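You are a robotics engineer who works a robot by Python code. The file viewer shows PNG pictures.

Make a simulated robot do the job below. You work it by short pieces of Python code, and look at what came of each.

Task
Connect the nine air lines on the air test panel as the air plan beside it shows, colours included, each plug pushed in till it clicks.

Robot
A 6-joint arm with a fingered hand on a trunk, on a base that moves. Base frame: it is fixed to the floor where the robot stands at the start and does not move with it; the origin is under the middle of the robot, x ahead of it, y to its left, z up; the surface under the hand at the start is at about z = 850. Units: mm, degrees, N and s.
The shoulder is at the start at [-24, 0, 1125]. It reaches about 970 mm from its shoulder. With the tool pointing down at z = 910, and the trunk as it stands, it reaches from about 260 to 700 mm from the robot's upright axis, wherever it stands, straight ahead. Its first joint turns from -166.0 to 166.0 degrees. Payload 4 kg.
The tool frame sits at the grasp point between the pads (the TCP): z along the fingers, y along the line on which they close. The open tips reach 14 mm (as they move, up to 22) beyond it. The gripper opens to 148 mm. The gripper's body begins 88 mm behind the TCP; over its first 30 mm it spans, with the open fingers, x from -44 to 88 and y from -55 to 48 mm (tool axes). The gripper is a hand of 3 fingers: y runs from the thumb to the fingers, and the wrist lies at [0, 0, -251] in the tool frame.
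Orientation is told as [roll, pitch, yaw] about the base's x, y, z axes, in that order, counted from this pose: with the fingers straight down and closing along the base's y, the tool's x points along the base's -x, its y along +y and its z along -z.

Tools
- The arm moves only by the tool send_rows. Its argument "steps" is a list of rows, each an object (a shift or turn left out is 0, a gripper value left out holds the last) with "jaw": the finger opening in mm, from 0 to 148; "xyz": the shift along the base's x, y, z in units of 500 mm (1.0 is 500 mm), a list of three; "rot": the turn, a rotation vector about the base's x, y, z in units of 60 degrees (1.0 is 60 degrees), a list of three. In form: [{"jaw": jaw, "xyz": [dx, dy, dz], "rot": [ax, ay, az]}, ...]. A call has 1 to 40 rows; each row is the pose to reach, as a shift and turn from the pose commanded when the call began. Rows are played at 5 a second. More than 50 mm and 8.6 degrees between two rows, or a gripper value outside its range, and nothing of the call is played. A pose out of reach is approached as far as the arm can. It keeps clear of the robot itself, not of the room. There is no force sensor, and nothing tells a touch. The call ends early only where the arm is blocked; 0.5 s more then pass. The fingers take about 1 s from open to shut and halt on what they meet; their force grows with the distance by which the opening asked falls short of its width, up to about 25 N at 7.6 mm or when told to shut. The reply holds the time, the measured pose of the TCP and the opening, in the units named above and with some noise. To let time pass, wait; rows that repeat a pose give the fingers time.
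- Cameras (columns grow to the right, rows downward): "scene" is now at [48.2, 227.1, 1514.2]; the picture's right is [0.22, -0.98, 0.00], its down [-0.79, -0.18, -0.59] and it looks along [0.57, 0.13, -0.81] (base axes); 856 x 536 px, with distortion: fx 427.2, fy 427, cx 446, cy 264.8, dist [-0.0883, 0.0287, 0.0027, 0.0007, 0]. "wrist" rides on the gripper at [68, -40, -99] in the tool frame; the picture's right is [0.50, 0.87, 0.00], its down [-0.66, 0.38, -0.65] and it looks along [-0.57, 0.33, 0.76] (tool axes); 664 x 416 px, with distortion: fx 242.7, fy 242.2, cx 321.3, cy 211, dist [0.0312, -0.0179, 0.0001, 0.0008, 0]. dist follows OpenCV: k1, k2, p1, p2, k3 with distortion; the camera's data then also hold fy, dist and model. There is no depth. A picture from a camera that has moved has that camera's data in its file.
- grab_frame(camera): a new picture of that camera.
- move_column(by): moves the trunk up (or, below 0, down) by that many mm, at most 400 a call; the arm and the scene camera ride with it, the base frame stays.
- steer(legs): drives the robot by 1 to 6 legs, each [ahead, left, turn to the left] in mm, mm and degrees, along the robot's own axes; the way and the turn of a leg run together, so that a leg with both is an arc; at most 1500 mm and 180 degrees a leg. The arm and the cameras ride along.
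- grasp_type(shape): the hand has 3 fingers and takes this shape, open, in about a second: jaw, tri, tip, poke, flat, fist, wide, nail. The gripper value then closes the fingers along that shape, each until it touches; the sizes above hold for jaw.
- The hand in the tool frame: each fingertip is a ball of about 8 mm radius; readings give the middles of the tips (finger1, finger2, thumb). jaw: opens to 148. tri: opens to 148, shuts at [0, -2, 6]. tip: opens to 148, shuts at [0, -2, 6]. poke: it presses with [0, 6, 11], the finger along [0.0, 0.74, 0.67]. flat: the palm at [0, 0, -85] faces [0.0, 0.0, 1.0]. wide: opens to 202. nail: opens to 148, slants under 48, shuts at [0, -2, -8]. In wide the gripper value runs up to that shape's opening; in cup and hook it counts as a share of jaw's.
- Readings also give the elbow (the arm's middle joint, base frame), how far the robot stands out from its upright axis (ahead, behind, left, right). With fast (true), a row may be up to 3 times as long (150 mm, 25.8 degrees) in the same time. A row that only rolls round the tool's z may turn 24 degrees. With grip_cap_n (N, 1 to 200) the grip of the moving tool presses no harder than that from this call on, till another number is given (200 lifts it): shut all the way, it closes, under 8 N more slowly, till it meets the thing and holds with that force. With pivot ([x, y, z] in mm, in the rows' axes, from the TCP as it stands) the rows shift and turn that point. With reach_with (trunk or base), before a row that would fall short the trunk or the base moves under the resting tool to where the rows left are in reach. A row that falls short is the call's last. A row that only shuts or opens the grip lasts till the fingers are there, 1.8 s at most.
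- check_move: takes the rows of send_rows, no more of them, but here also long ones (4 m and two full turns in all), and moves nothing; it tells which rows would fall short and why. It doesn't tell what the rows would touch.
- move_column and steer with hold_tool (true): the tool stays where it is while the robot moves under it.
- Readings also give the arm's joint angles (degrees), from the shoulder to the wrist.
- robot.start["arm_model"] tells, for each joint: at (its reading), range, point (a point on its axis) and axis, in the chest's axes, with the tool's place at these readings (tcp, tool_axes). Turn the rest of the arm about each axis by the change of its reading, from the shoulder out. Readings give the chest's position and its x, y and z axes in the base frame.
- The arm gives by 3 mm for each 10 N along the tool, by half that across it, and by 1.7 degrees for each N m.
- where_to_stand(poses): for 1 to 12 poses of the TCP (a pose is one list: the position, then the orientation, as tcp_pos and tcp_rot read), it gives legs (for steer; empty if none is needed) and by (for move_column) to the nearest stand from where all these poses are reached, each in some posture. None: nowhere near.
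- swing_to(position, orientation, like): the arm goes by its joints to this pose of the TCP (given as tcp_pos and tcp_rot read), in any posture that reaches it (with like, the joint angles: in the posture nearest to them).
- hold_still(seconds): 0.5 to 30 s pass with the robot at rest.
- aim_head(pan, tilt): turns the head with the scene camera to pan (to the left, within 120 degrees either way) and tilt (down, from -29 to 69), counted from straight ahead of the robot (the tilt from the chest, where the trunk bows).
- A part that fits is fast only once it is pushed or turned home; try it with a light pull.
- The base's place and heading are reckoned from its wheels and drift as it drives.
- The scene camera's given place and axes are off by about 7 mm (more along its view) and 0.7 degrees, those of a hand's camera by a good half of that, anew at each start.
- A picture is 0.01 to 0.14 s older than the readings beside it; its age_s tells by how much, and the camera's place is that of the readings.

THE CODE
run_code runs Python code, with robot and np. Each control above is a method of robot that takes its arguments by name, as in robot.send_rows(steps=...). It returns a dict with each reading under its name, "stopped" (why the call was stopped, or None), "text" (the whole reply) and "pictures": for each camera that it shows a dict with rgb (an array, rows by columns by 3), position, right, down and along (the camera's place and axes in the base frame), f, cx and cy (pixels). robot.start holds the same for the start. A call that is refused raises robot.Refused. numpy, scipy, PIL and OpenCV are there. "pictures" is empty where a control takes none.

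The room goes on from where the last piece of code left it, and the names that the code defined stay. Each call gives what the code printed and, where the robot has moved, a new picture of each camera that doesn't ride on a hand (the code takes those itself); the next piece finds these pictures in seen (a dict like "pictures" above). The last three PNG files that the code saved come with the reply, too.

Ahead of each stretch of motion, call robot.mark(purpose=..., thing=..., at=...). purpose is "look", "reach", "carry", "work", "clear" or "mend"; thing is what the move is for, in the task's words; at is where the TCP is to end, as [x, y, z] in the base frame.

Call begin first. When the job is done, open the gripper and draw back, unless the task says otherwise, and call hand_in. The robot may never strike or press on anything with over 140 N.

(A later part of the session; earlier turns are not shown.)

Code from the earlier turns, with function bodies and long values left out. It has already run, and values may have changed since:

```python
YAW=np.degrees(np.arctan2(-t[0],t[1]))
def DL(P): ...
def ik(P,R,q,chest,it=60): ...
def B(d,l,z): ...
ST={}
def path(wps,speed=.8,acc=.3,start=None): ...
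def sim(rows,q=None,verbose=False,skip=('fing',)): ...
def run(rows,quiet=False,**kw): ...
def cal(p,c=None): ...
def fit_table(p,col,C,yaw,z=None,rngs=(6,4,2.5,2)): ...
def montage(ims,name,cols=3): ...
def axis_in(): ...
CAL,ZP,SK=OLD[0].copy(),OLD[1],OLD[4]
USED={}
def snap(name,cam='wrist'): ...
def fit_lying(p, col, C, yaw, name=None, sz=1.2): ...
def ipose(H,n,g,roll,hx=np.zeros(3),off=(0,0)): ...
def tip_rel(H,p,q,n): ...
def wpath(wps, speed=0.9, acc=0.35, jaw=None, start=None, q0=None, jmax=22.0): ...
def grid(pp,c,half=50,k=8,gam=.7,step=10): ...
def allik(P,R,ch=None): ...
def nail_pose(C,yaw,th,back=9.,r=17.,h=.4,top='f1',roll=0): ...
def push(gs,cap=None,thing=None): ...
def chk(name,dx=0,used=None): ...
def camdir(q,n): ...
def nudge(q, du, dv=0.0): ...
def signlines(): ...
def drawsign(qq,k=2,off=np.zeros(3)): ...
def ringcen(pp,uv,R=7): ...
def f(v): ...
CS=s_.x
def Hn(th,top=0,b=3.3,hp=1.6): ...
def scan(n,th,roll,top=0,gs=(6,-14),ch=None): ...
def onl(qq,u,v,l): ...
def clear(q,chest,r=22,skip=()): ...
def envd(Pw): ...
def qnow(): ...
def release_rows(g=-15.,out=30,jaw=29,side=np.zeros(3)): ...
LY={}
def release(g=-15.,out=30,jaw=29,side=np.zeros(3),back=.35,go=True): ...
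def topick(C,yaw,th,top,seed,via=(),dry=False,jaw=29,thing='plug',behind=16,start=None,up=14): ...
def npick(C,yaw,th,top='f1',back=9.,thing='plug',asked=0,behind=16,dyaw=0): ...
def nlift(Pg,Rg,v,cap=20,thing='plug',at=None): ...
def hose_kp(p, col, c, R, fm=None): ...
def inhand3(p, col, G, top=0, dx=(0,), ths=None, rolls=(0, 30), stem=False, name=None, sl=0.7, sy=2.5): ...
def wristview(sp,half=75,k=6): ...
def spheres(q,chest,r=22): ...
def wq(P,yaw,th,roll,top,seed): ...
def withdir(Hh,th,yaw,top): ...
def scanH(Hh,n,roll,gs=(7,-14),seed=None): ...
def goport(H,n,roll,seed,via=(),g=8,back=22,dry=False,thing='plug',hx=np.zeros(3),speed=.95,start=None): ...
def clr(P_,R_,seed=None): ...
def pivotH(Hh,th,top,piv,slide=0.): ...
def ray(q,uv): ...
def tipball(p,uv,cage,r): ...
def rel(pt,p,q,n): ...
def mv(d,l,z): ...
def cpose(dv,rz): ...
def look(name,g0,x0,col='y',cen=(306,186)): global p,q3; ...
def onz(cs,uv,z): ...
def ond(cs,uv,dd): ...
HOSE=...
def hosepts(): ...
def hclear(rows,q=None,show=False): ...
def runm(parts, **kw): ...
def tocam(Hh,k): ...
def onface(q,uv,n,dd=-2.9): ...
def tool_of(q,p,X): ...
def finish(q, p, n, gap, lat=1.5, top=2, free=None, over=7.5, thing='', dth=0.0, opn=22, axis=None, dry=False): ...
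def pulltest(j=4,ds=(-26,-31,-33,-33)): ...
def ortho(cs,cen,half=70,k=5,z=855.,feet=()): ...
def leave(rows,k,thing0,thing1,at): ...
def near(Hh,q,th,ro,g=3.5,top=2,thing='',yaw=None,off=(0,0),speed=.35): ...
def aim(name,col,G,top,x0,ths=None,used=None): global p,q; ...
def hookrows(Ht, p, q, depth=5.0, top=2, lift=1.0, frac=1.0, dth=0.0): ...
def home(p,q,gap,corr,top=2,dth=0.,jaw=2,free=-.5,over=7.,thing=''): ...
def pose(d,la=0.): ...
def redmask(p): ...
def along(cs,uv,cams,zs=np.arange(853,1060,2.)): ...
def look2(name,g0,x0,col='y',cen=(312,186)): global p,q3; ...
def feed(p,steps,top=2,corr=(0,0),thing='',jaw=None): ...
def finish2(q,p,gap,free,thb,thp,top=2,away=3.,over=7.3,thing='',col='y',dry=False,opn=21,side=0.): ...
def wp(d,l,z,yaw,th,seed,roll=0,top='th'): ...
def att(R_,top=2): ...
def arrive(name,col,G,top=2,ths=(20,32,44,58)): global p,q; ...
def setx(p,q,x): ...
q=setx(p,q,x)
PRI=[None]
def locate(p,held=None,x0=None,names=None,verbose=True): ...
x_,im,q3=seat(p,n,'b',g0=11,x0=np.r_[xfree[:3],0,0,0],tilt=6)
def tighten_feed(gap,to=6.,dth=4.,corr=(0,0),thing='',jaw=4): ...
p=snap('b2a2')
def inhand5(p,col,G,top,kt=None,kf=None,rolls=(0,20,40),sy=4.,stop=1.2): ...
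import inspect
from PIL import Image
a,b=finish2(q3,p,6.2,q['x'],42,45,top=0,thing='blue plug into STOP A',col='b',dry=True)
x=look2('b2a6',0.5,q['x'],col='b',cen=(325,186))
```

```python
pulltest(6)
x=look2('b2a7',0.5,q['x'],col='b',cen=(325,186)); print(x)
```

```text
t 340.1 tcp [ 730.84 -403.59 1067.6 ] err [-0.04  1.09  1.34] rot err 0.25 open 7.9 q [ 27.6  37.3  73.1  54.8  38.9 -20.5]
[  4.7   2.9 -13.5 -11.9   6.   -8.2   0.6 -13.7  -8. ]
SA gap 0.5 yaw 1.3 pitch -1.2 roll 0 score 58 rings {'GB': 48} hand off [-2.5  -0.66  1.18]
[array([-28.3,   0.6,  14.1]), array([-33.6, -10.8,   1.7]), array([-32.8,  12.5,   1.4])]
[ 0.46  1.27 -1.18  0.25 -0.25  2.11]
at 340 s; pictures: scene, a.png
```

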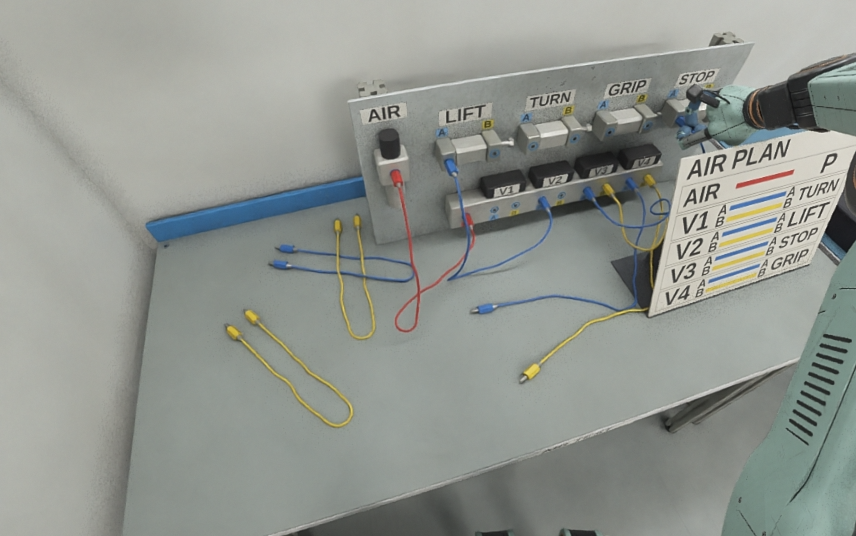

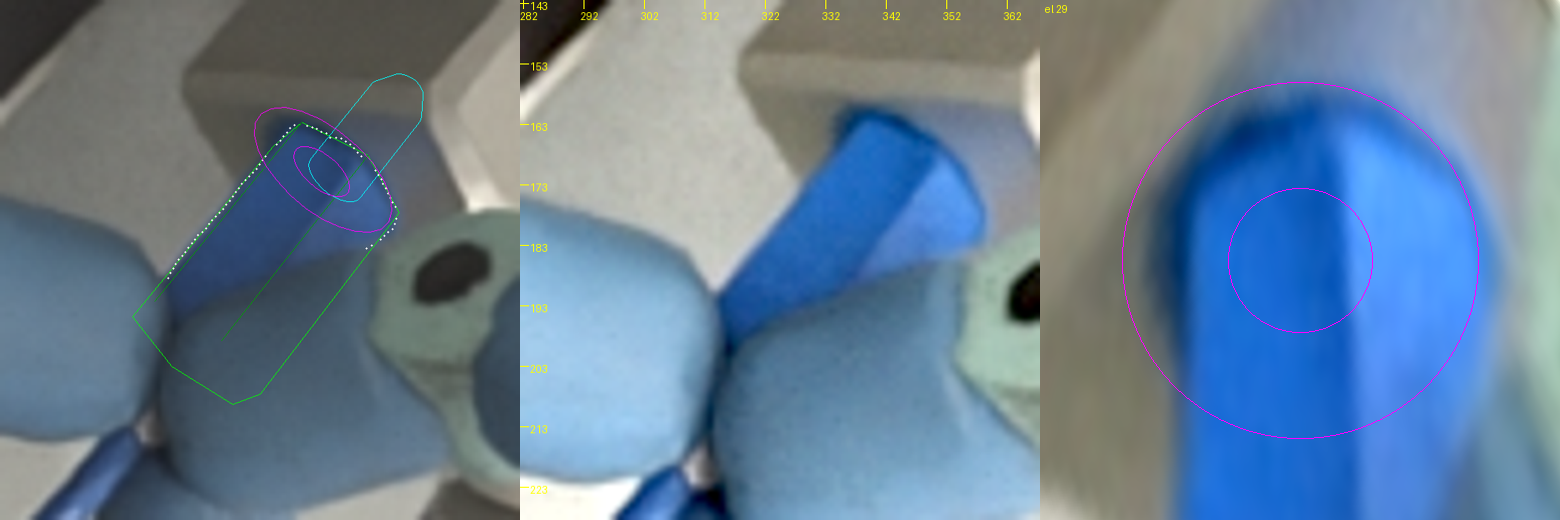

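```python
USED['SA']=1
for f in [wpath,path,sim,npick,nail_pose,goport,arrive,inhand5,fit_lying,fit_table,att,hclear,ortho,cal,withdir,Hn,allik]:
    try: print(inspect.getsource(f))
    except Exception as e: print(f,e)
print(HOSE.keys() if isinstance(HOSE,dict) else type(HOSE))
```

```text
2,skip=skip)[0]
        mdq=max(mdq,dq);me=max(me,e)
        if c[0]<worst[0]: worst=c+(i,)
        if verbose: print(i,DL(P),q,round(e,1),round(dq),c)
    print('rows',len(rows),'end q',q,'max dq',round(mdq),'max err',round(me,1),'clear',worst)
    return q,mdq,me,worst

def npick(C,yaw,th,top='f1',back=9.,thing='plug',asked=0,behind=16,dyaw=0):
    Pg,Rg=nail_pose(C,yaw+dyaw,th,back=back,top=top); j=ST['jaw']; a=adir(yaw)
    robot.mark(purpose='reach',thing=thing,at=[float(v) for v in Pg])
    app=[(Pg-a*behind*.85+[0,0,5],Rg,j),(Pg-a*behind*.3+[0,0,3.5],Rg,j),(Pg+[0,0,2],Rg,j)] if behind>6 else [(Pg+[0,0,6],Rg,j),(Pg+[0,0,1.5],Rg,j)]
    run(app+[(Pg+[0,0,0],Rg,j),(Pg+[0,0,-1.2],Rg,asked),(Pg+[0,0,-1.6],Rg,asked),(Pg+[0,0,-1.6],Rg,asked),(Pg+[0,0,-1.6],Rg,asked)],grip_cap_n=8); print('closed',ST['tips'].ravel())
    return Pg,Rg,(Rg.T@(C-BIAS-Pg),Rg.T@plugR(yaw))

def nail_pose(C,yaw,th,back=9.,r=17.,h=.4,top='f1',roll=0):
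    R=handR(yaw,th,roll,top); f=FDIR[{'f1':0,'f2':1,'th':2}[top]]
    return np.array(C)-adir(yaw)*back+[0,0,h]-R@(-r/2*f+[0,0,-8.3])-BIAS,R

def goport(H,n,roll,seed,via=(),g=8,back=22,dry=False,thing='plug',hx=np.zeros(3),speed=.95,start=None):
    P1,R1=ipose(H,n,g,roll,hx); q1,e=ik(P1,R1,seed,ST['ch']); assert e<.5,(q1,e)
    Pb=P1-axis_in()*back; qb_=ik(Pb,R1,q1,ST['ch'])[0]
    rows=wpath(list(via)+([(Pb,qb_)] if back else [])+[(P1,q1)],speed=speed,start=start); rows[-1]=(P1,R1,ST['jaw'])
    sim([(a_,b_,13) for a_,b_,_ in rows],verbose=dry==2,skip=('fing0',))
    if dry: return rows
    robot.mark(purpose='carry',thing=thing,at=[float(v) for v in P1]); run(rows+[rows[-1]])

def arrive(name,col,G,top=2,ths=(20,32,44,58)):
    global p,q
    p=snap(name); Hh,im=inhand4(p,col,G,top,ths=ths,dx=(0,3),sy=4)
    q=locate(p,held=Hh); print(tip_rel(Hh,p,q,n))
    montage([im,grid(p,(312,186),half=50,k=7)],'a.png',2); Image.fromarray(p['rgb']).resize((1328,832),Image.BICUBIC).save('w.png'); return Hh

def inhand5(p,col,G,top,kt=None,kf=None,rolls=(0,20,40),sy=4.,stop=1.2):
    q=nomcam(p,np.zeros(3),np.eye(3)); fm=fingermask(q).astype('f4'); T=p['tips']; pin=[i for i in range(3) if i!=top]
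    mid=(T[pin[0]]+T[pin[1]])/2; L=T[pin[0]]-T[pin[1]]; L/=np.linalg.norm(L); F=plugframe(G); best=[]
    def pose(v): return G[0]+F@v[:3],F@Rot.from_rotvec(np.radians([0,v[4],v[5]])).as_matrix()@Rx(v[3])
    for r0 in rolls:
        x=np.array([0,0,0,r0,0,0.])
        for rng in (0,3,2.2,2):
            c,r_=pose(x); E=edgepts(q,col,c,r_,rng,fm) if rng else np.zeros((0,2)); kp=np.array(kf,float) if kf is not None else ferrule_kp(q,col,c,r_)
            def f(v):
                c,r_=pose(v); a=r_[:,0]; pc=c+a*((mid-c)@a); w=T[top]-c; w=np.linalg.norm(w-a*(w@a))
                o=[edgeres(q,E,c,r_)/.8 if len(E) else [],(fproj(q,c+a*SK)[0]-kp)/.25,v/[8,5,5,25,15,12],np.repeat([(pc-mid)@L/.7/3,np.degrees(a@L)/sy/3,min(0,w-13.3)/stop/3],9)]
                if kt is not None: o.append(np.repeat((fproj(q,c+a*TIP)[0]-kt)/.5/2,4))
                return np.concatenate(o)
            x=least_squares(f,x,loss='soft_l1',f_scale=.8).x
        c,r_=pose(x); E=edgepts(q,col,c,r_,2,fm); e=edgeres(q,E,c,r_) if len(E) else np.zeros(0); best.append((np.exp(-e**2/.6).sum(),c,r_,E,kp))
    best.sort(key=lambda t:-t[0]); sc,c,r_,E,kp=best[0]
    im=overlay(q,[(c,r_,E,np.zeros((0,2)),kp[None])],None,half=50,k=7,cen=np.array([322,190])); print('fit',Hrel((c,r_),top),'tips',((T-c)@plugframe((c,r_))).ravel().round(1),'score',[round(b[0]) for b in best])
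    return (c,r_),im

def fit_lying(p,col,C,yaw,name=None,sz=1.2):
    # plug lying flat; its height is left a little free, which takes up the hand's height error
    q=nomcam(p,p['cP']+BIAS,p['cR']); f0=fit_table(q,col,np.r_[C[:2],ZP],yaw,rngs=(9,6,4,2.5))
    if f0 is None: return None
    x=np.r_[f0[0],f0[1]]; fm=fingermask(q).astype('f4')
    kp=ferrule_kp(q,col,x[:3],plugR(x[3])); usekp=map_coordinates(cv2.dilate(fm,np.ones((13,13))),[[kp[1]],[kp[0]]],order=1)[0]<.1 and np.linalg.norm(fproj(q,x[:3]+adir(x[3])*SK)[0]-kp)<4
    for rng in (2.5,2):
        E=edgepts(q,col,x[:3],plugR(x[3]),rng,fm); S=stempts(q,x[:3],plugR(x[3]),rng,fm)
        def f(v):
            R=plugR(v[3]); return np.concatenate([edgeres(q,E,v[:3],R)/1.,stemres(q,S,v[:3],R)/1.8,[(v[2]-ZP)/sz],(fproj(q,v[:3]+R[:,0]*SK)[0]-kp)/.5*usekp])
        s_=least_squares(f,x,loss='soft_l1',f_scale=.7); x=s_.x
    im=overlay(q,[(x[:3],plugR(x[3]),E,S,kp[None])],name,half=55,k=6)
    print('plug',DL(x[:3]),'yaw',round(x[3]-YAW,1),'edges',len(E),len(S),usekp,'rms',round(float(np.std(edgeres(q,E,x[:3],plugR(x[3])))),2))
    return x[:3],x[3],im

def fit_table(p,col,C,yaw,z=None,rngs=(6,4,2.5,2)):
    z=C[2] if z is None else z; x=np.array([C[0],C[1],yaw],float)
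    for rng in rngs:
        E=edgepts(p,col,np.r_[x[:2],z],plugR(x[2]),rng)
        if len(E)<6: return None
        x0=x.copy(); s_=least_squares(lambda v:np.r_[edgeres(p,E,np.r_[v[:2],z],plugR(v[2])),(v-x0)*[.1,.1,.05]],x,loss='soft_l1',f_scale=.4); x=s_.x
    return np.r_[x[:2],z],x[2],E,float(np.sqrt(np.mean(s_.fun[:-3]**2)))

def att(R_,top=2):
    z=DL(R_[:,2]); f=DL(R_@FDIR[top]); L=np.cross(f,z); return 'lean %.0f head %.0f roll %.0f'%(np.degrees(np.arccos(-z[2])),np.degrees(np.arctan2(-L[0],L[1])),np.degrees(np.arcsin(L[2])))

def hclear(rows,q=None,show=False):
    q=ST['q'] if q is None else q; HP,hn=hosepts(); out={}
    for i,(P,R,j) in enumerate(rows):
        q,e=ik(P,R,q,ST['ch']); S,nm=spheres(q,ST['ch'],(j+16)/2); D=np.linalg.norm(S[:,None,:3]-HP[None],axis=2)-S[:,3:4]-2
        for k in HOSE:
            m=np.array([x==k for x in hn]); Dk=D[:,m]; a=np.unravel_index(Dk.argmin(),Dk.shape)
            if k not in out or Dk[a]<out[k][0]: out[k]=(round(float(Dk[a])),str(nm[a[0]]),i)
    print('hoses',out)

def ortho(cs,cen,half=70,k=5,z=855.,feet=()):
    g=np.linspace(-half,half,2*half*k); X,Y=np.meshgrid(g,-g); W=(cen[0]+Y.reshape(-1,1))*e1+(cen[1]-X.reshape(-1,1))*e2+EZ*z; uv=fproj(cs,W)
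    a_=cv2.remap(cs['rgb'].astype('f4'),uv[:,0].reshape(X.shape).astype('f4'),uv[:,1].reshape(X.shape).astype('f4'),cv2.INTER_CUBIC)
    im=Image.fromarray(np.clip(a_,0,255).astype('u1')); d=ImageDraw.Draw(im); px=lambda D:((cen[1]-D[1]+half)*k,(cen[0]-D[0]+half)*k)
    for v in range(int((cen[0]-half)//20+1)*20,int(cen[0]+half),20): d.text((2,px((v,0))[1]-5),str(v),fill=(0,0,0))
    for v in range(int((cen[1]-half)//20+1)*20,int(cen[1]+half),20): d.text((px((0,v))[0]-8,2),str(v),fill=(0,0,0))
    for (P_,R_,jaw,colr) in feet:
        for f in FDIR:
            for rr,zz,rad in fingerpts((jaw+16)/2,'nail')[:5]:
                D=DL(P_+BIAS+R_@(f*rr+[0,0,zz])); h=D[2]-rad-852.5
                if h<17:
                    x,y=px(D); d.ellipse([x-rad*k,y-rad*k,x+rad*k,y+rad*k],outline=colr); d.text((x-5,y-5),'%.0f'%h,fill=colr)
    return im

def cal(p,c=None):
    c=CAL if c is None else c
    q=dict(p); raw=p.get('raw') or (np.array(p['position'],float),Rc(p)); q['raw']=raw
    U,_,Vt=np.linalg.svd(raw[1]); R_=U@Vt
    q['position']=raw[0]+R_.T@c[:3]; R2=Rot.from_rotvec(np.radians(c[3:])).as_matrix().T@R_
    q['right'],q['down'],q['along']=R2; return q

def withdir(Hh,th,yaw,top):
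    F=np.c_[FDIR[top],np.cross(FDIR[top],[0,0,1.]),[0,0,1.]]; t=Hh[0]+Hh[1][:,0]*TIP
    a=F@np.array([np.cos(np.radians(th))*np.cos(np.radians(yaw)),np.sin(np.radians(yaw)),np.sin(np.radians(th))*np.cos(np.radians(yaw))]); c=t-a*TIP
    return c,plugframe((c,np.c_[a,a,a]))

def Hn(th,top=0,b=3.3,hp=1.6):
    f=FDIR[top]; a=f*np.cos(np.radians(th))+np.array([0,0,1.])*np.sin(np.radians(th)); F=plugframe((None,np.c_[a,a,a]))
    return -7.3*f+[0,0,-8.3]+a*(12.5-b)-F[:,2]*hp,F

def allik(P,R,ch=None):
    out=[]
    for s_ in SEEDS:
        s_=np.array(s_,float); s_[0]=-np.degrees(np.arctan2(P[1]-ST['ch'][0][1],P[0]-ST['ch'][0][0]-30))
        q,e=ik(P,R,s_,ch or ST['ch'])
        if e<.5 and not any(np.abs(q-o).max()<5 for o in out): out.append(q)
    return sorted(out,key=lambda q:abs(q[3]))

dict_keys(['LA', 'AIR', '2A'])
at 340 s; pictures: none, as the robot has not moved
```

```python
s=seen['scene']; cs=cal(s,CS)
for nm_,col,g in [('B3a','b',(593,22,83)),('Y4a','y',(453,-3,118))]:
    f=fit_table(cs,col,B(g[0],g[1],ZP),g[2]+YAW); print(nm_,DL(f[0]),f[1]-YAW,f[3],len(f[2])); LY[nm_]=(f[0],f[1])
print({k:(DL(v[0]),round(v[1]-YAW)) for k,v in LY.items()})
Pg,Rg=nail_pose(LY['B3a'][0],LY['B3a'][1],39,back=7.5,top='th')
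for tp in ['th','f1','f2']:
    Pg,Rg=nail_pose(LY['B3a'][0],LY['B3a'][1],39,back=7.5,top=tp)
    for q_ in allik(Pg,Rg): print(tp,q_.round(),clear(q_,ST['ch'],r=21)[:4])
Pg,Rg=nail_pose(LY['B3a'][0],LY['B3a'][1],39,back=7.5,top='th')
ortho(cs,(580,-30),half=190,k=3,feet=[(Pg,Rg,27,(255,0,255))]).save('a.png')
```

```text
B3a [589.95  26.03 859.92] 87.82932276237855 0.14313141918073774 29
Y4a [454.24  -5.21 859.92] 113.11180194751624 0.2798590052304999 31
{'Y4a': (array([454.24,  -5.21, 859.92]), 113), 'Y4b': (array([416.67,  73.02, 859.92]), 94), 'Y3a': (array([470.39, 200.02, 859.92]), 83), 'Y3b': (array([544.45, 151.64, 859.92]), 103), 'B3a': (array([589.95,  26.03, 859.92]), 88), 'B3b': (array([576.78,  78.44, 859.92]), 86), 'B2a': (array([682.  , 132.1 , 859.92]), 21), 'B2b': (array([638.1 , 175.52, 859.92]), 23), 'B1a': (array([802.2 , 375.83, 859.92]), 62), 'B1b': (array([839.48, 359.75, 859.92]), 64), 'Y1a': (array([673.94, 468.99, 859.92]), 36), 'Y1b': (array([697.04, 435.72, 859.92]), 33), 'Y2a': (array([866.48, 252.92, 859.92]), -8), 'Y2b': (array([865.99, 211.24, 859.92]), -5)}
th [  1.  41. 104.  50.  52.  34.] [(-4, 'table', 'fing1a'), (50, 'plugs', 'cam'), (76, 'manif', 'cam'), (76, 'sign', 'wrist')]
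f1 [  1.  41. 104.  50.  52. -86.] [(-4, 'table', 'fing1t'), (76, 'sign', 'wrist'), (86, 'plugs', 'fing4b'), (107, 'manif', 'fing4b')]
f1 [   1.   41.  104. -130.  -52.   94.] [(-4, 'table', 'fing1t'), (76, 'sign', 'wrist'), (86, 'plugs', 'fing4b'), (107, 'manif', 'fing4b')]
f2 [   1.   41.  104. -130.  -52.  -26.] [(-4, 'table', 'fing1t'), (76, 'sign', 'wrist'), (86, 'plugs', 'fing4t'), (107, 'manif', 'fing4t')]
at 340 s; pictures: a.png
```

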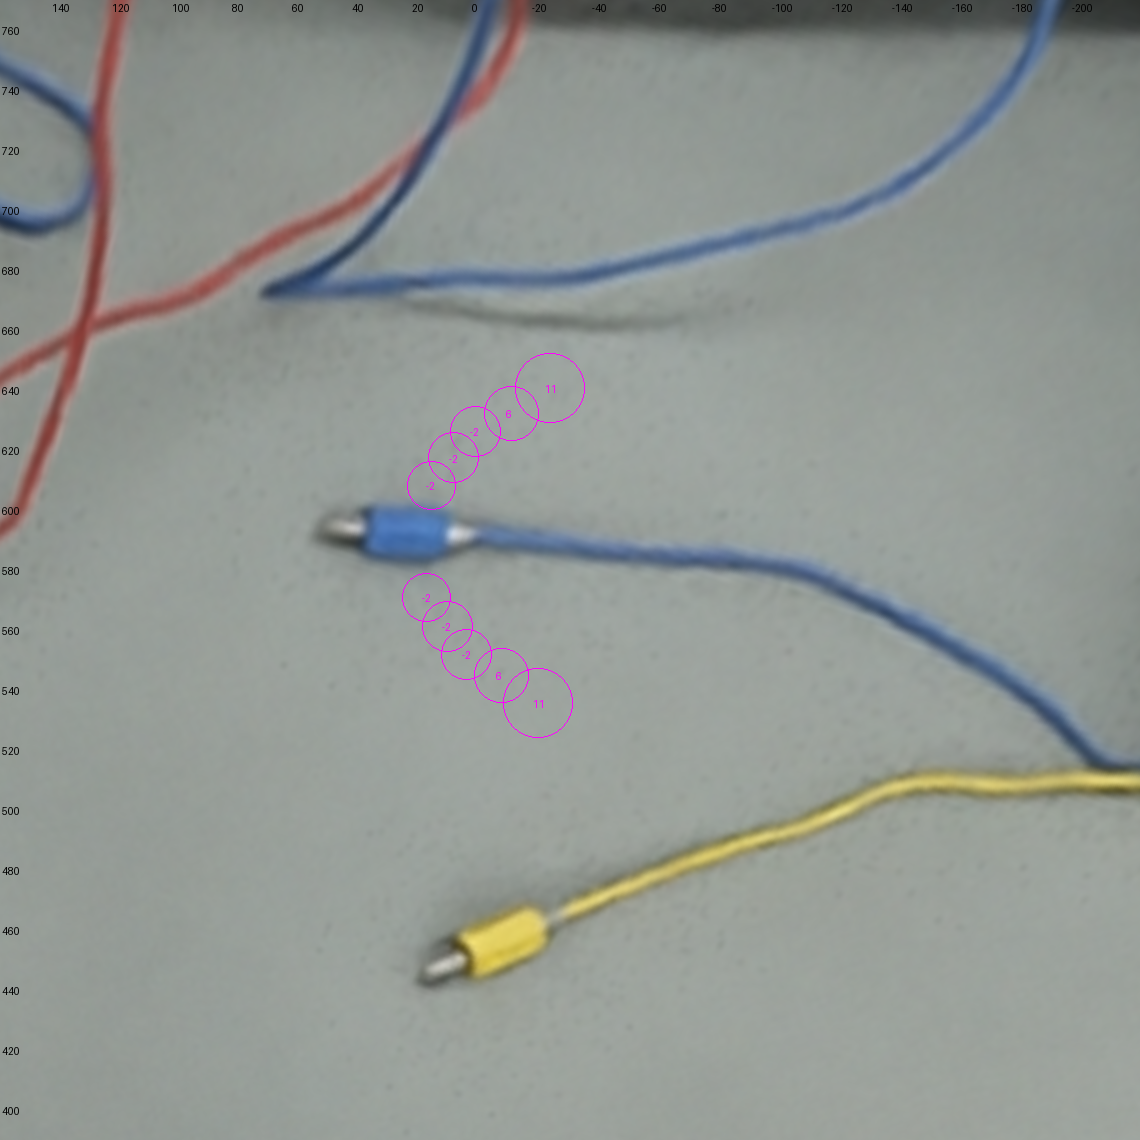

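```python
Image.fromarray(s['rgb'][150:350,540:740]).resize((1200,1200),Image.BICUBIC).save('a.png')
Image.fromarray(p['rgb']).resize((1328,832),Image.LANCZOS).save('b.png')
```

```text
at 340 s; pictures: a.png, b.png
```

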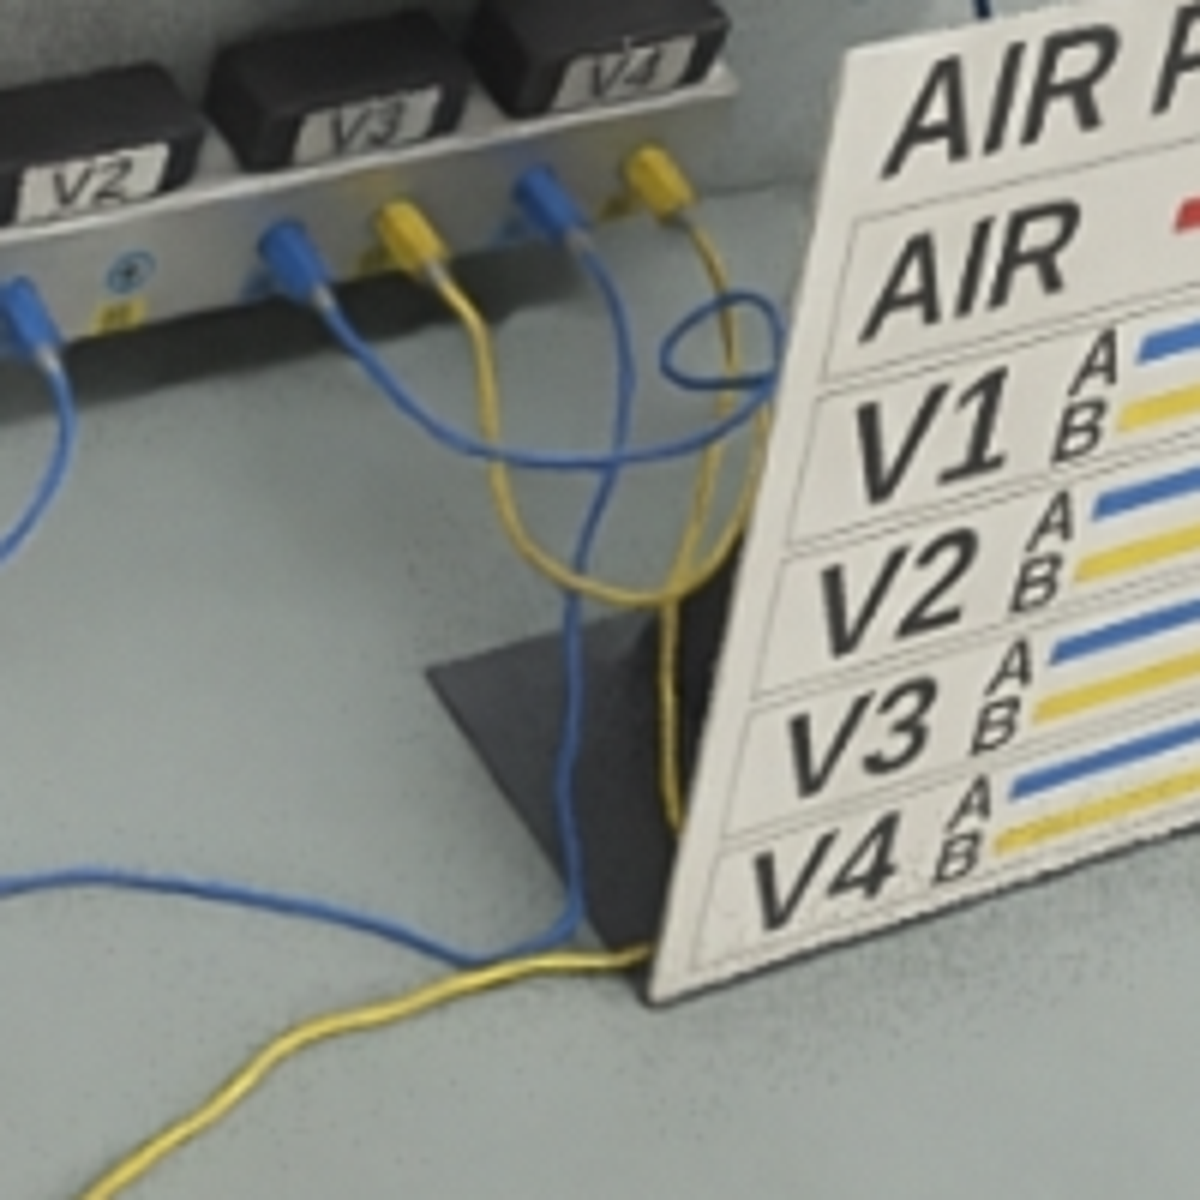

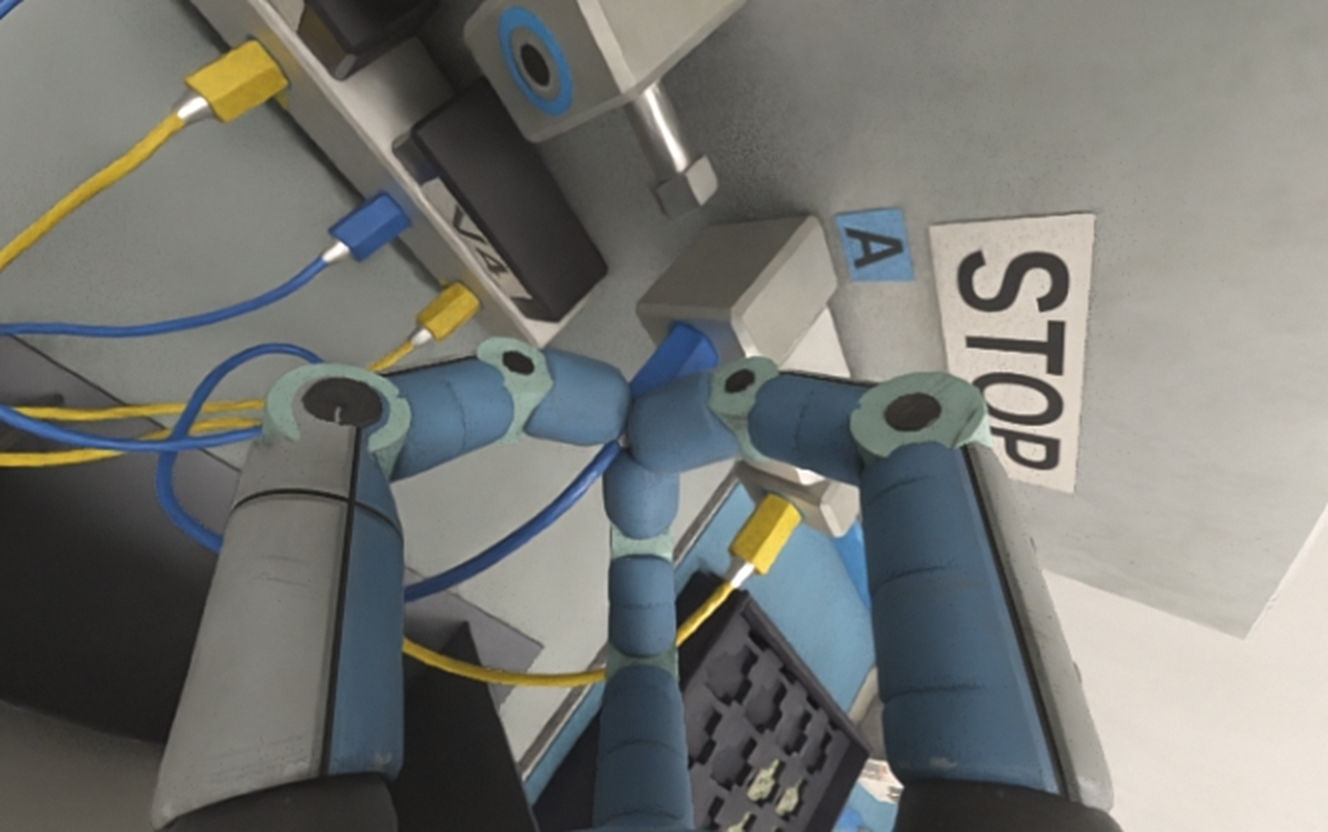

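```python
C,yw=LY['Y4a']
for tp in ['th','f1']:
    Pg,Rg=nail_pose(C,yw,39,back=7.5,top=tp)
    for q_ in allik(Pg,Rg): print(tp,q_.round(),clear(q_,ST['ch'],r=21)[:4])
for tp,nm_ in [(2,'th'),(0,'f1')]:
    for ro_ in (0,6,12):
        print(nm_,ro_,scan('GB',38,ro_,top=tp),scan('GB',45,ro_,top=tp))
```

```text
th [  6.  37. 116.  33.  55.  16.] [(-4, 'table', 'fing1a'), (70, 'sign', 'wrist'), (173, 'plugs', 'cam'), (183, 'strut', 'wrist')]
f1 [   6.   37.  116.   33.   55. -104.] [(-4, 'table', 'fing1b'), (70, 'sign', 'wrist'), (183, 'strut', 'wrist'), (184, 'plugs', 'wrist')]
f1 [   6.   37.  116. -147.  -55.   76.] [(-4, 'table', 'fing1b'), (70, 'sign', 'wrist'), (183, 'strut', 'wrist'), (184, 'plugs', 'wrist')]
th 0 ((17, 'sign', 'hand-130'), [22, 31, 81, 44, 38, 113]) ((5, 'sign', 'hand-140'), [24, 30, 87, 61, 34, 96])
th 6 ((17, 'sign', 'hand-130'), [21, 29, 84, 41, 31, 112]) ((4, 'sign', 'hand-140'), [22, 28, 90, 62, 28, 91])
th 12 ((17, 'sign', 'hand-130'), [19, 27, 87, 38, 24, 112]) ((3, 'sign', 'hand-140'), [20, 27, 92, 65, 22, 84])
f1 0 ((17, 'sign', 'hand-130'), [22, 31, 81, 44, 38, -7]) ((5, 'sign', 'hand-140'), [24, 30, 87, 61, 34, -24])
f1 6 ((17, 'sign', 'hand-130'), [21, 29, 84, 41, 31, -8]) ((4, 'sign', 'hand-140'), [22, 28, 90, 62, 28, -29])
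f1 12 ((17, 'sign', 'hand-130'), [19, 28, 87, 38, 24, -8]) ((3, 'sign', 'hand-140'), [21, 27, 92, 65, 22, -36])
at 340 s; pictures: none, as the robot has not moved
```

```python
P0,R_=ST['cP'],ST['cR']; u=ST['u']
rel_rows=[(P0+u*1.5-axis_in()*.5,R_,17),(P0+u*14-axis_in()*5,R_,22)]
Pg,Rg=nail_pose(C,yw,39,back=7.5,top='th'); Pa=Pg+[0,0,17]; qa=ik(Pa,Rg,np.array([6,37,116,33,55,16.]),ST['ch'])[0]
via=[(B(720,-392,1112),[42,37,-8]),(B(712,-320,1124),None),(B(703,-240,1124),[38,31,-4]),(B(628,-105,1072),[38,27,2]),(B(520,-10,985),[36,45,10]),(Pa+[0,0,22],None),(Pa,qa)]
rows=wpath(via,speed=.95,jaw=27,start=rel_rows[-1]); rows[-1]=(Pa,Rg,27)
rows=rel_rows+rows
sim(rows,verbose=True); hclear(rows)
```

```text
0 [ 730.39 -404.63 1067.76] [ 27.69  37.28  72.91  54.69  39.04 -20.31] 0.0 0 (11, 'sign', 'hand-140')
1 [ 725.89 -404.14 1080.25] [ 28.04  35.96  73.22  53.81  39.9  -19.31] 0.0 1 (14, 'sign', 'hand-130')
2 [ 723.65 -401.85 1095.64] [ 27.03  33.85  73.37  47.7   38.69 -13.48] 0.0 6 (22, 'sign', 'hand-110')
3 [ 717.74 -378.16 1117.19] [24.61 28.8  77.61 41.21 36.12 -7.21] 0.0 6 (36, 'sign', 'hand-101')
4 [ 713.2  -331.57 1123.64] [21.53 23.94 84.12 40.35 34.53 -6.35] 0.0 7 (40, 'sign', 'hand-101')
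5 [ 708.58 -284.49 1124.  ] [17.97 19.86 90.01 38.94 32.68 -5.23] 0.0 6 (40, 'sign', 'hand-92')
6 [ 702.54 -237.59 1123.97] [14.29 16.08 95.48 38.02 30.91 -3.94] 0.0 5 (40, 'sign', 'hand-92')
7 [ 686.86 -194.04 1115.48] [ 11.16  12.54 101.7   38.01  29.31  -2.35] 0.0 6 (45, 'sign', 'hand-92')
8 [ 664.68 -155.48 1099.52] [  8.44   9.63 107.94  38.01  27.97  -0.68] 0.0 6 (59, 'sign', 'hand-101')
9 [ 639.67 -120.02 1080.69] [  5.94   7.34 113.69  38.    27.12   1.12] 0.0 6 (83, 'sign', 'hand-101')
10 [ 612.8   -86.47 1060.92] [  3.82   5.85 118.38  37.91  27.91   3.16] 0.0 5 (111, 'sign', 'hand-110')
11 [ 584.48  -55.26 1040.08] [  2.65   5.99 120.91  37.49  32.36   5.27] 0.0 4 (136, 'sign', 'hand-110')
12 [ 558.21  -31.16 1019.57] [  2.21   7.59 121.99  36.95  37.75   7.18] 0.0 5 (152, 'sign', 'hand-110')
13 [533.5  -14.83 998.17] [  2.36  10.32 122.4   36.35  42.74   8.99] 0.0 5 (152, 'sign', 'wrist6')
14 [507.84  -7.82 972.74] [  3.35  14.06 122.82  35.66  46.53  10.85] 0.0 4 (141, 'sign', 'wrist')
15 [480.53  -4.12 944.55] [  4.6   18.63 123.29  34.82  49.34  12.51] 0.0 5 (127, 'sign', 'wrist')
16 [458.05  -1.74 914.5 ] [  5.75  24.63 122.4   33.84  52.02  14.2 ] 0.0 6 (109, 'sign', 'wrist')
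17 [452.55  -1.23 888.45] [  6.16  30.94 119.1   32.95  54.72  15.85] 0.0 6 (86, 'table', 'hand-92')
18 [452.55  -1.23 874.42] [  6.23  34.5  116.66  32.42  56.39  16.86] 0.0 4 (69, 'table', 'hand-92')
rows 19 end q [  6.23  34.5  116.66  32.42  56.39  16.86] max dq 7 max err 0.0 clear (11, 'sign', 'hand-140', 0)
hoses {'LA': (87, 'fing4a', 18), 'AIR': (125, 'cam', 18), '2A': (95, 'fing4a', 18)}
at 340 s; pictures: none, as the robot has not moved
```

```python
leave(rows,3,'blue plug in STOP A','yellow plug for GRIP B',Pg)
p=snap('y4a0'); r_=fit_lying(p,'y',C,yw); C,yw,im=r_
montage([im,Image.fromarray(p['rgb']).resize((996,624))],'a.png',2)
```

```text
t 344.9 tcp [450.44   1.   876.1 ] err [-2.11  2.23  1.68] rot err 0.21 open 26.6 q [  6.3  34.3 117.   32.6  56.6  16.7]
plug [459.69  -8.96 860.4 ] yaw 113.7 edges 74 23 True rms 0.18
at 345 s; pictures: scene, a.png
```

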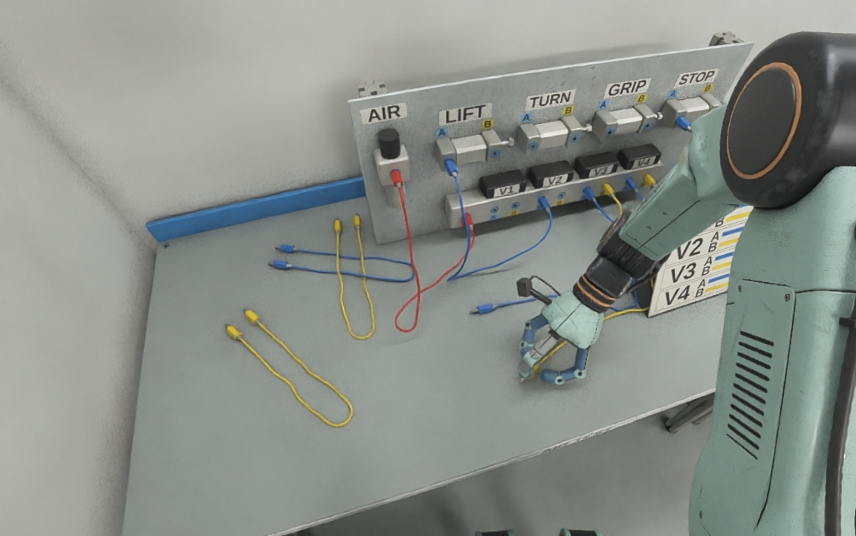

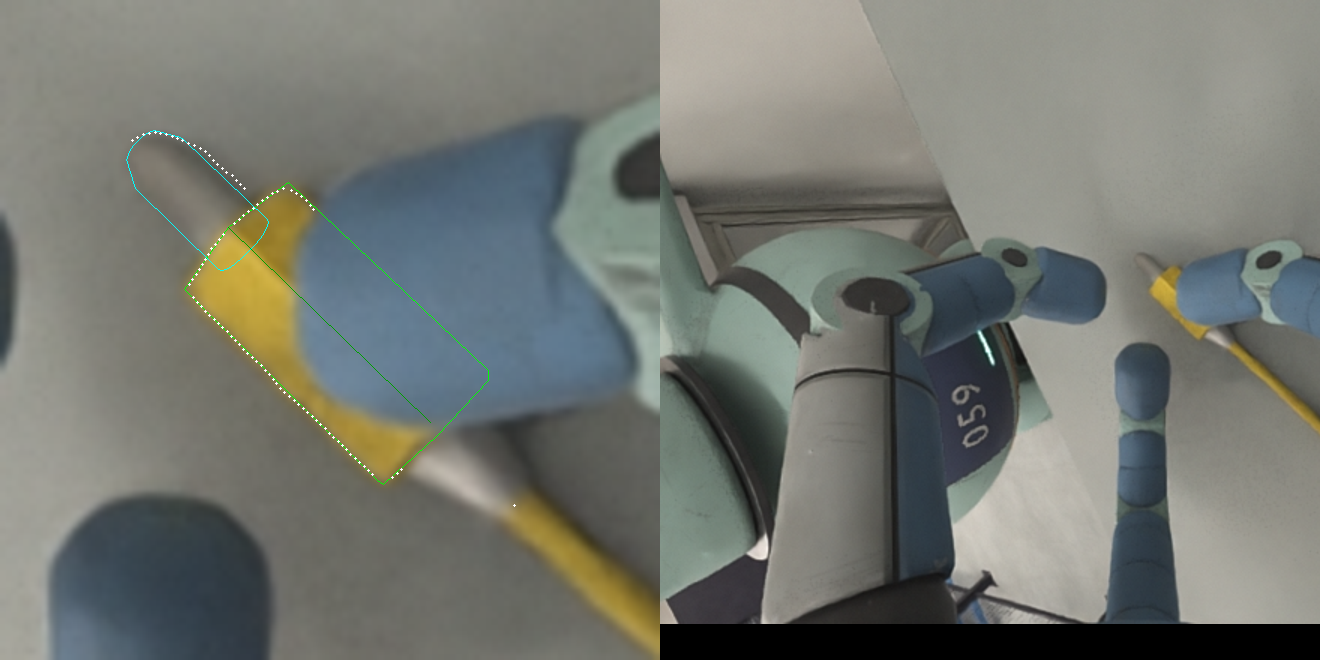

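```python
Pg,Rg,G=npick(C,yw,39,'th',back=7.5,thing='yellow plug for GRIP B',asked=8,behind=2)
p=snap('y4a1'); Hh,im=inhand5(p,'y',G,2)
montage([im,grid(p,(312,186),half=50,k=7)],'a.png',2)
```

```text
t 346.7 tcp [456.37  -3.92 858.2 ] err [-1.57  1.08  1.9 ] rot err 0.37 open 14.1 q [  6.3  37.3 115.   32.6  55.7  15.8]
closed [ 12.8   6.1  -8.9 -13.3   5.   -8.7   1.2 -11.7 -11.1]
fit c [ 0.9 -0.  -2.8] yaw -1.6 th 36.5 tip [22.4 -0.8 13.1] tips [ -8.9 -13.    1.   -8.7  13.1   1.    3.7  -0.8  13.1] score [51, 51, 51]
at 347 s; pictures: scene, a.png
```

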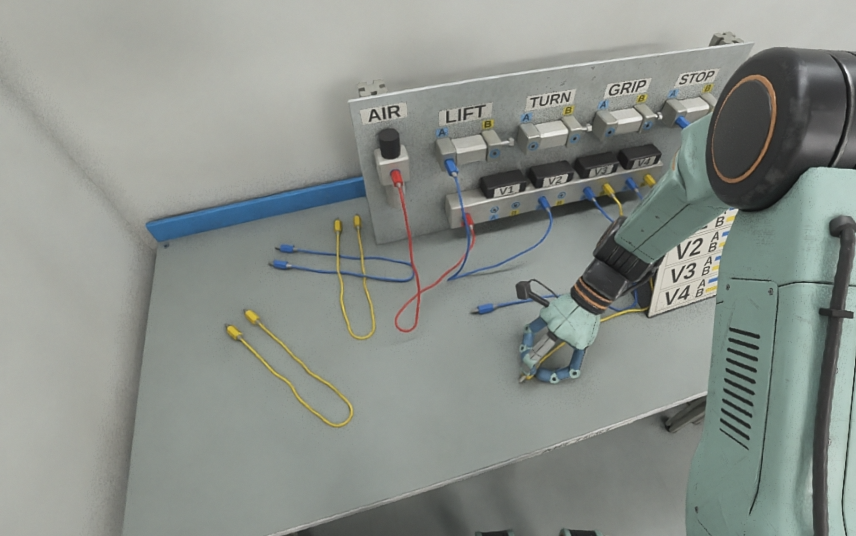

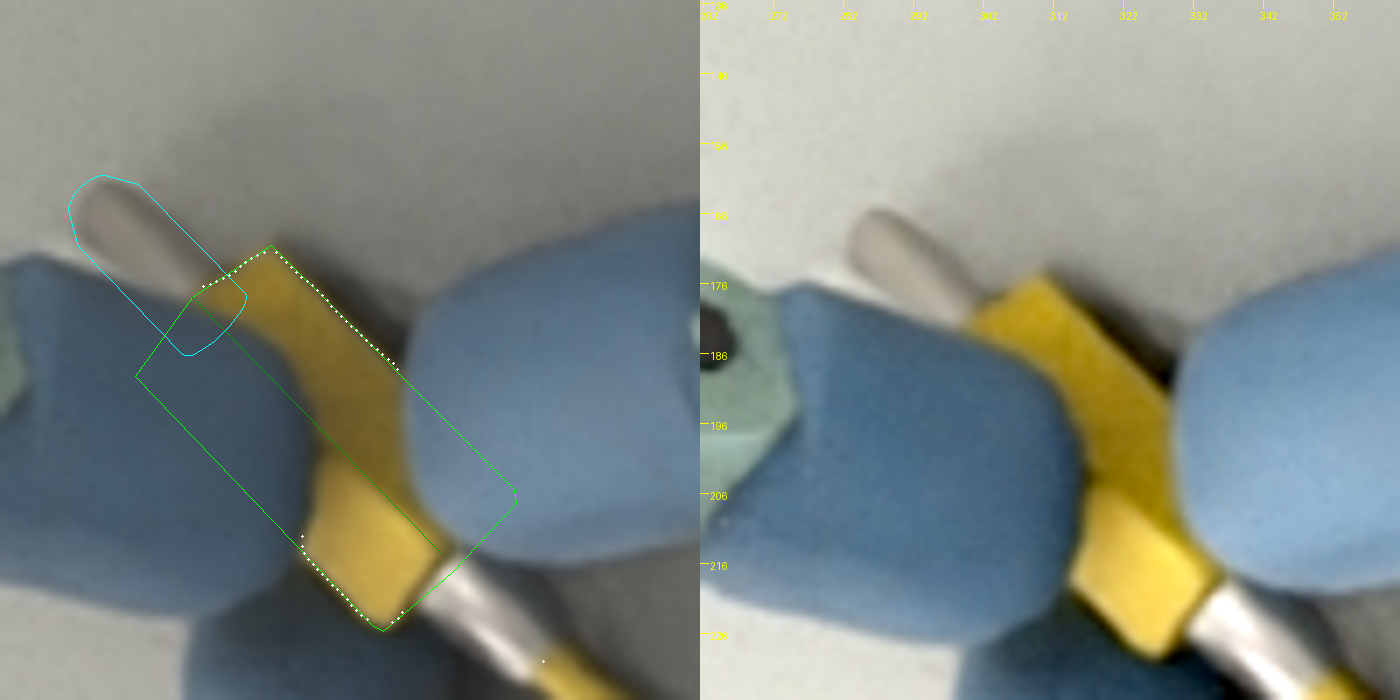

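```python
n='GB'; ro=2; PRI[0]=[-2.4,-.8,1.9]
Hd=withdir(Hn(36,2,b=4),37,0,2); P1,R1=ipose(Hd,n,11,ro)
lift=[(ST['cP']+[0,0,5],ST['cR'],8),(ST['cP']+[0,0,16],ST['cR'],8)]
via=[(B(478,-8,915),[35,52,22]),(B(535,-25,990),[44,36,58]),(B(628,-108,1075),[40,25,98]),(B(703,-240,1120),[38,31,116]),(P1+B(2,8,22),None)]
rows=goport(Hd,n,ro,np.array([22,31,81,44,38,113.]),via=via,back=0,g=11,dry=2,start=lift[-1]); hclear(rows); print(DL(P1))
```

```text
0 [463.43  -5.62 885.32] [  6.2   32.39 116.59  32.62  55.78  17.93] 0.0 5 (26, 'table', 'fing1b')
1 [473.79  -7.24 907.35] [  6.05  27.28 119.1   34.32  53.11  20.67] 0.0 5 (49, 'table', 'fing1b')
2 [486.24  -9.65 928.45] [  5.81  22.23 121.56  36.56  49.63  25.55] 0.0 5 (71, 'table', 'fing1b')
3 [495.72 -11.88 942.37] [  5.61  18.81 123.36  38.66  46.63  31.34] 0.0 6 (85, 'table', 'fing1b')
4 [504.42 -14.26 953.99] [  5.34  16.04 124.78  40.56  43.84  37.53] 0.0 6 (97, 'table', 'fing1b')
5 [513.35 -17.03 965.06] [  4.95  13.59 125.87  42.2   41.14  44.08] 0.0 7 (108, 'table', 'fing1b')
6 [523.43 -20.54 976.89] [  4.42  11.31 126.58  43.48  38.46  51.07] 0.0 7 (120, 'table', 'fing1b')
7 [536.58 -25.67 991.76] [  3.69   9.01 126.68  44.02  35.71  58.81] 0.0 8 (135, 'table', 'fing1b')
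8 [ 552.71  -35.   1008.87] [  3.12   7.01 126.02  43.66  32.9   67.  ] 0.0 8 (142, 'sign', 'fing5a')
9 [ 569.8   -48.17 1025.7 ] [  2.93   5.64 124.82  42.88  30.21  75.13] 0.0 8 (129, 'sign', 'fing5a')
10 [ 587.88  -64.54 1042.38] [  3.12   4.91 123.07  41.92  27.8   83.11] 0.0 8 (114, 'sign', 'fing5a')
11 [ 607.34  -84.4  1059.07] [  3.76   4.89 120.6   40.89  25.87  90.91] 0.0 8 (97, 'sign', 'fing5a')
12 [ 629.32 -109.62 1075.94] [  5.09   5.88 116.88  39.96  25.    98.39] 0.0 7 (74, 'sign', 'fing5a')
13 [ 653.84 -142.67 1093.08] [  7.41   8.12 111.32  39.19  25.95 105.42] 0.0 7 (46, 'sign', 'fing5a')
14 [ 676.72 -179.37 1107.94] [ 10.09  11.12 104.95  38.57  27.8  111.27] 0.0 6 (26, 'sign', 'fing5a')
15 [ 696.17 -219.39 1118.26] [ 12.96  14.75  98.23  38.1   29.99 115.3 ] 0.0 7 (35, 'sign', 'fing5a')
16 [ 708.31 -263.15 1117.31] [ 16.15  19.    92.08  38.25  31.9  115.8 ] 0.0 6 (36, 'sign', 'hand-101')
17 [ 715.97 -305.75 1102.85] [ 19.22  24.06  86.46  39.37  33.45 114.94] 0.0 6 (30, 'sign', 'hand-110')
18 [ 718.2  -330.83 1081.58] [ 21.2   28.25  82.76  40.58  35.1  114.02] 0.0 4 (20, 'cyl', 'fing1t')
19 [ 716.39 -335.27 1065.55] [ 21.76  30.06  81.96  41.12  35.99 113.61] 0.0 2 (12, 'cyl', 'fing2t')
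rows 20 end q [ 21.76  30.06  81.96  41.12  35.99 113.61] max dq 8 max err 0.0 clear (12, 'cyl', 'fing2t', 19)
hoses {'LA': (96, 'fing4a', 0), 'AIR': (126, 'cam', 0), '2A': (100, 'fing4a', 0)}
[ 716.39 -335.27 1065.55]
at 347 s; pictures: none, as the robot has not moved
```

```python
robot.mark(purpose='carry',thing='yellow plug to GRIP B',at=[float(v) for v in P1])
rows=[(a_,b_,8) for a_,b_,_ in rows]
run(lift+rows+[rows[-1]],grip_cap_n=15); print(ST['tips'].ravel())
H=arrive('y4a2','y',Hh,2)
H5,im5=inhand5(p,'y',Hh,2); print(tip_rel(H5,p,q,n)); im5.save('b.png')
```

```text
t 351.7 tcp [ 716.11 -334.29 1067.3 ] err [-0.28  0.98  1.75] rot err 0.27 open 12.4 q [ 21.7  29.7  82.4  41.4  35.6 113.4]
[ 12.8   6.1  -8.9 -13.3   5.   -8.7  -0.3 -10.6  -9.8]
fit c [ 0.7 -0.5 -2.1] yaw -5.8 th 39.3 tip [21.2 -3.2 14.8] tips [ -8.3 -13.1   2.1  -9.9  12.9   0.5   2.7   2.1  12.1] score [64, 64, 64, 64]
hand off [-0.93 -0.11  1.03 -0.69  0.06 -0.47] sd [0.48 0.38 0.79] {'TB': 11, 'GA': 36, 'GB': 48} score 80
(array([-10.52,  -3.4 ,   0.8 ]), array([-6.95, -2.25,  9.01]))
fit c [ 0.3 -0.6 -1.6] yaw -5.2 th 41.8 tip [20.1 -3.  16.2] tips [ -8.5 -12.9   2.3  -9.9  13.1   0.7   2.1   2.1  12.9] score [46, 46, 46]
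(array([-10.6 ,  -3.28,  -1.03]), array([-6.49, -4.82, -2.69]))
at 352 s; pictures: scene, a.png, w.png, b.png
```

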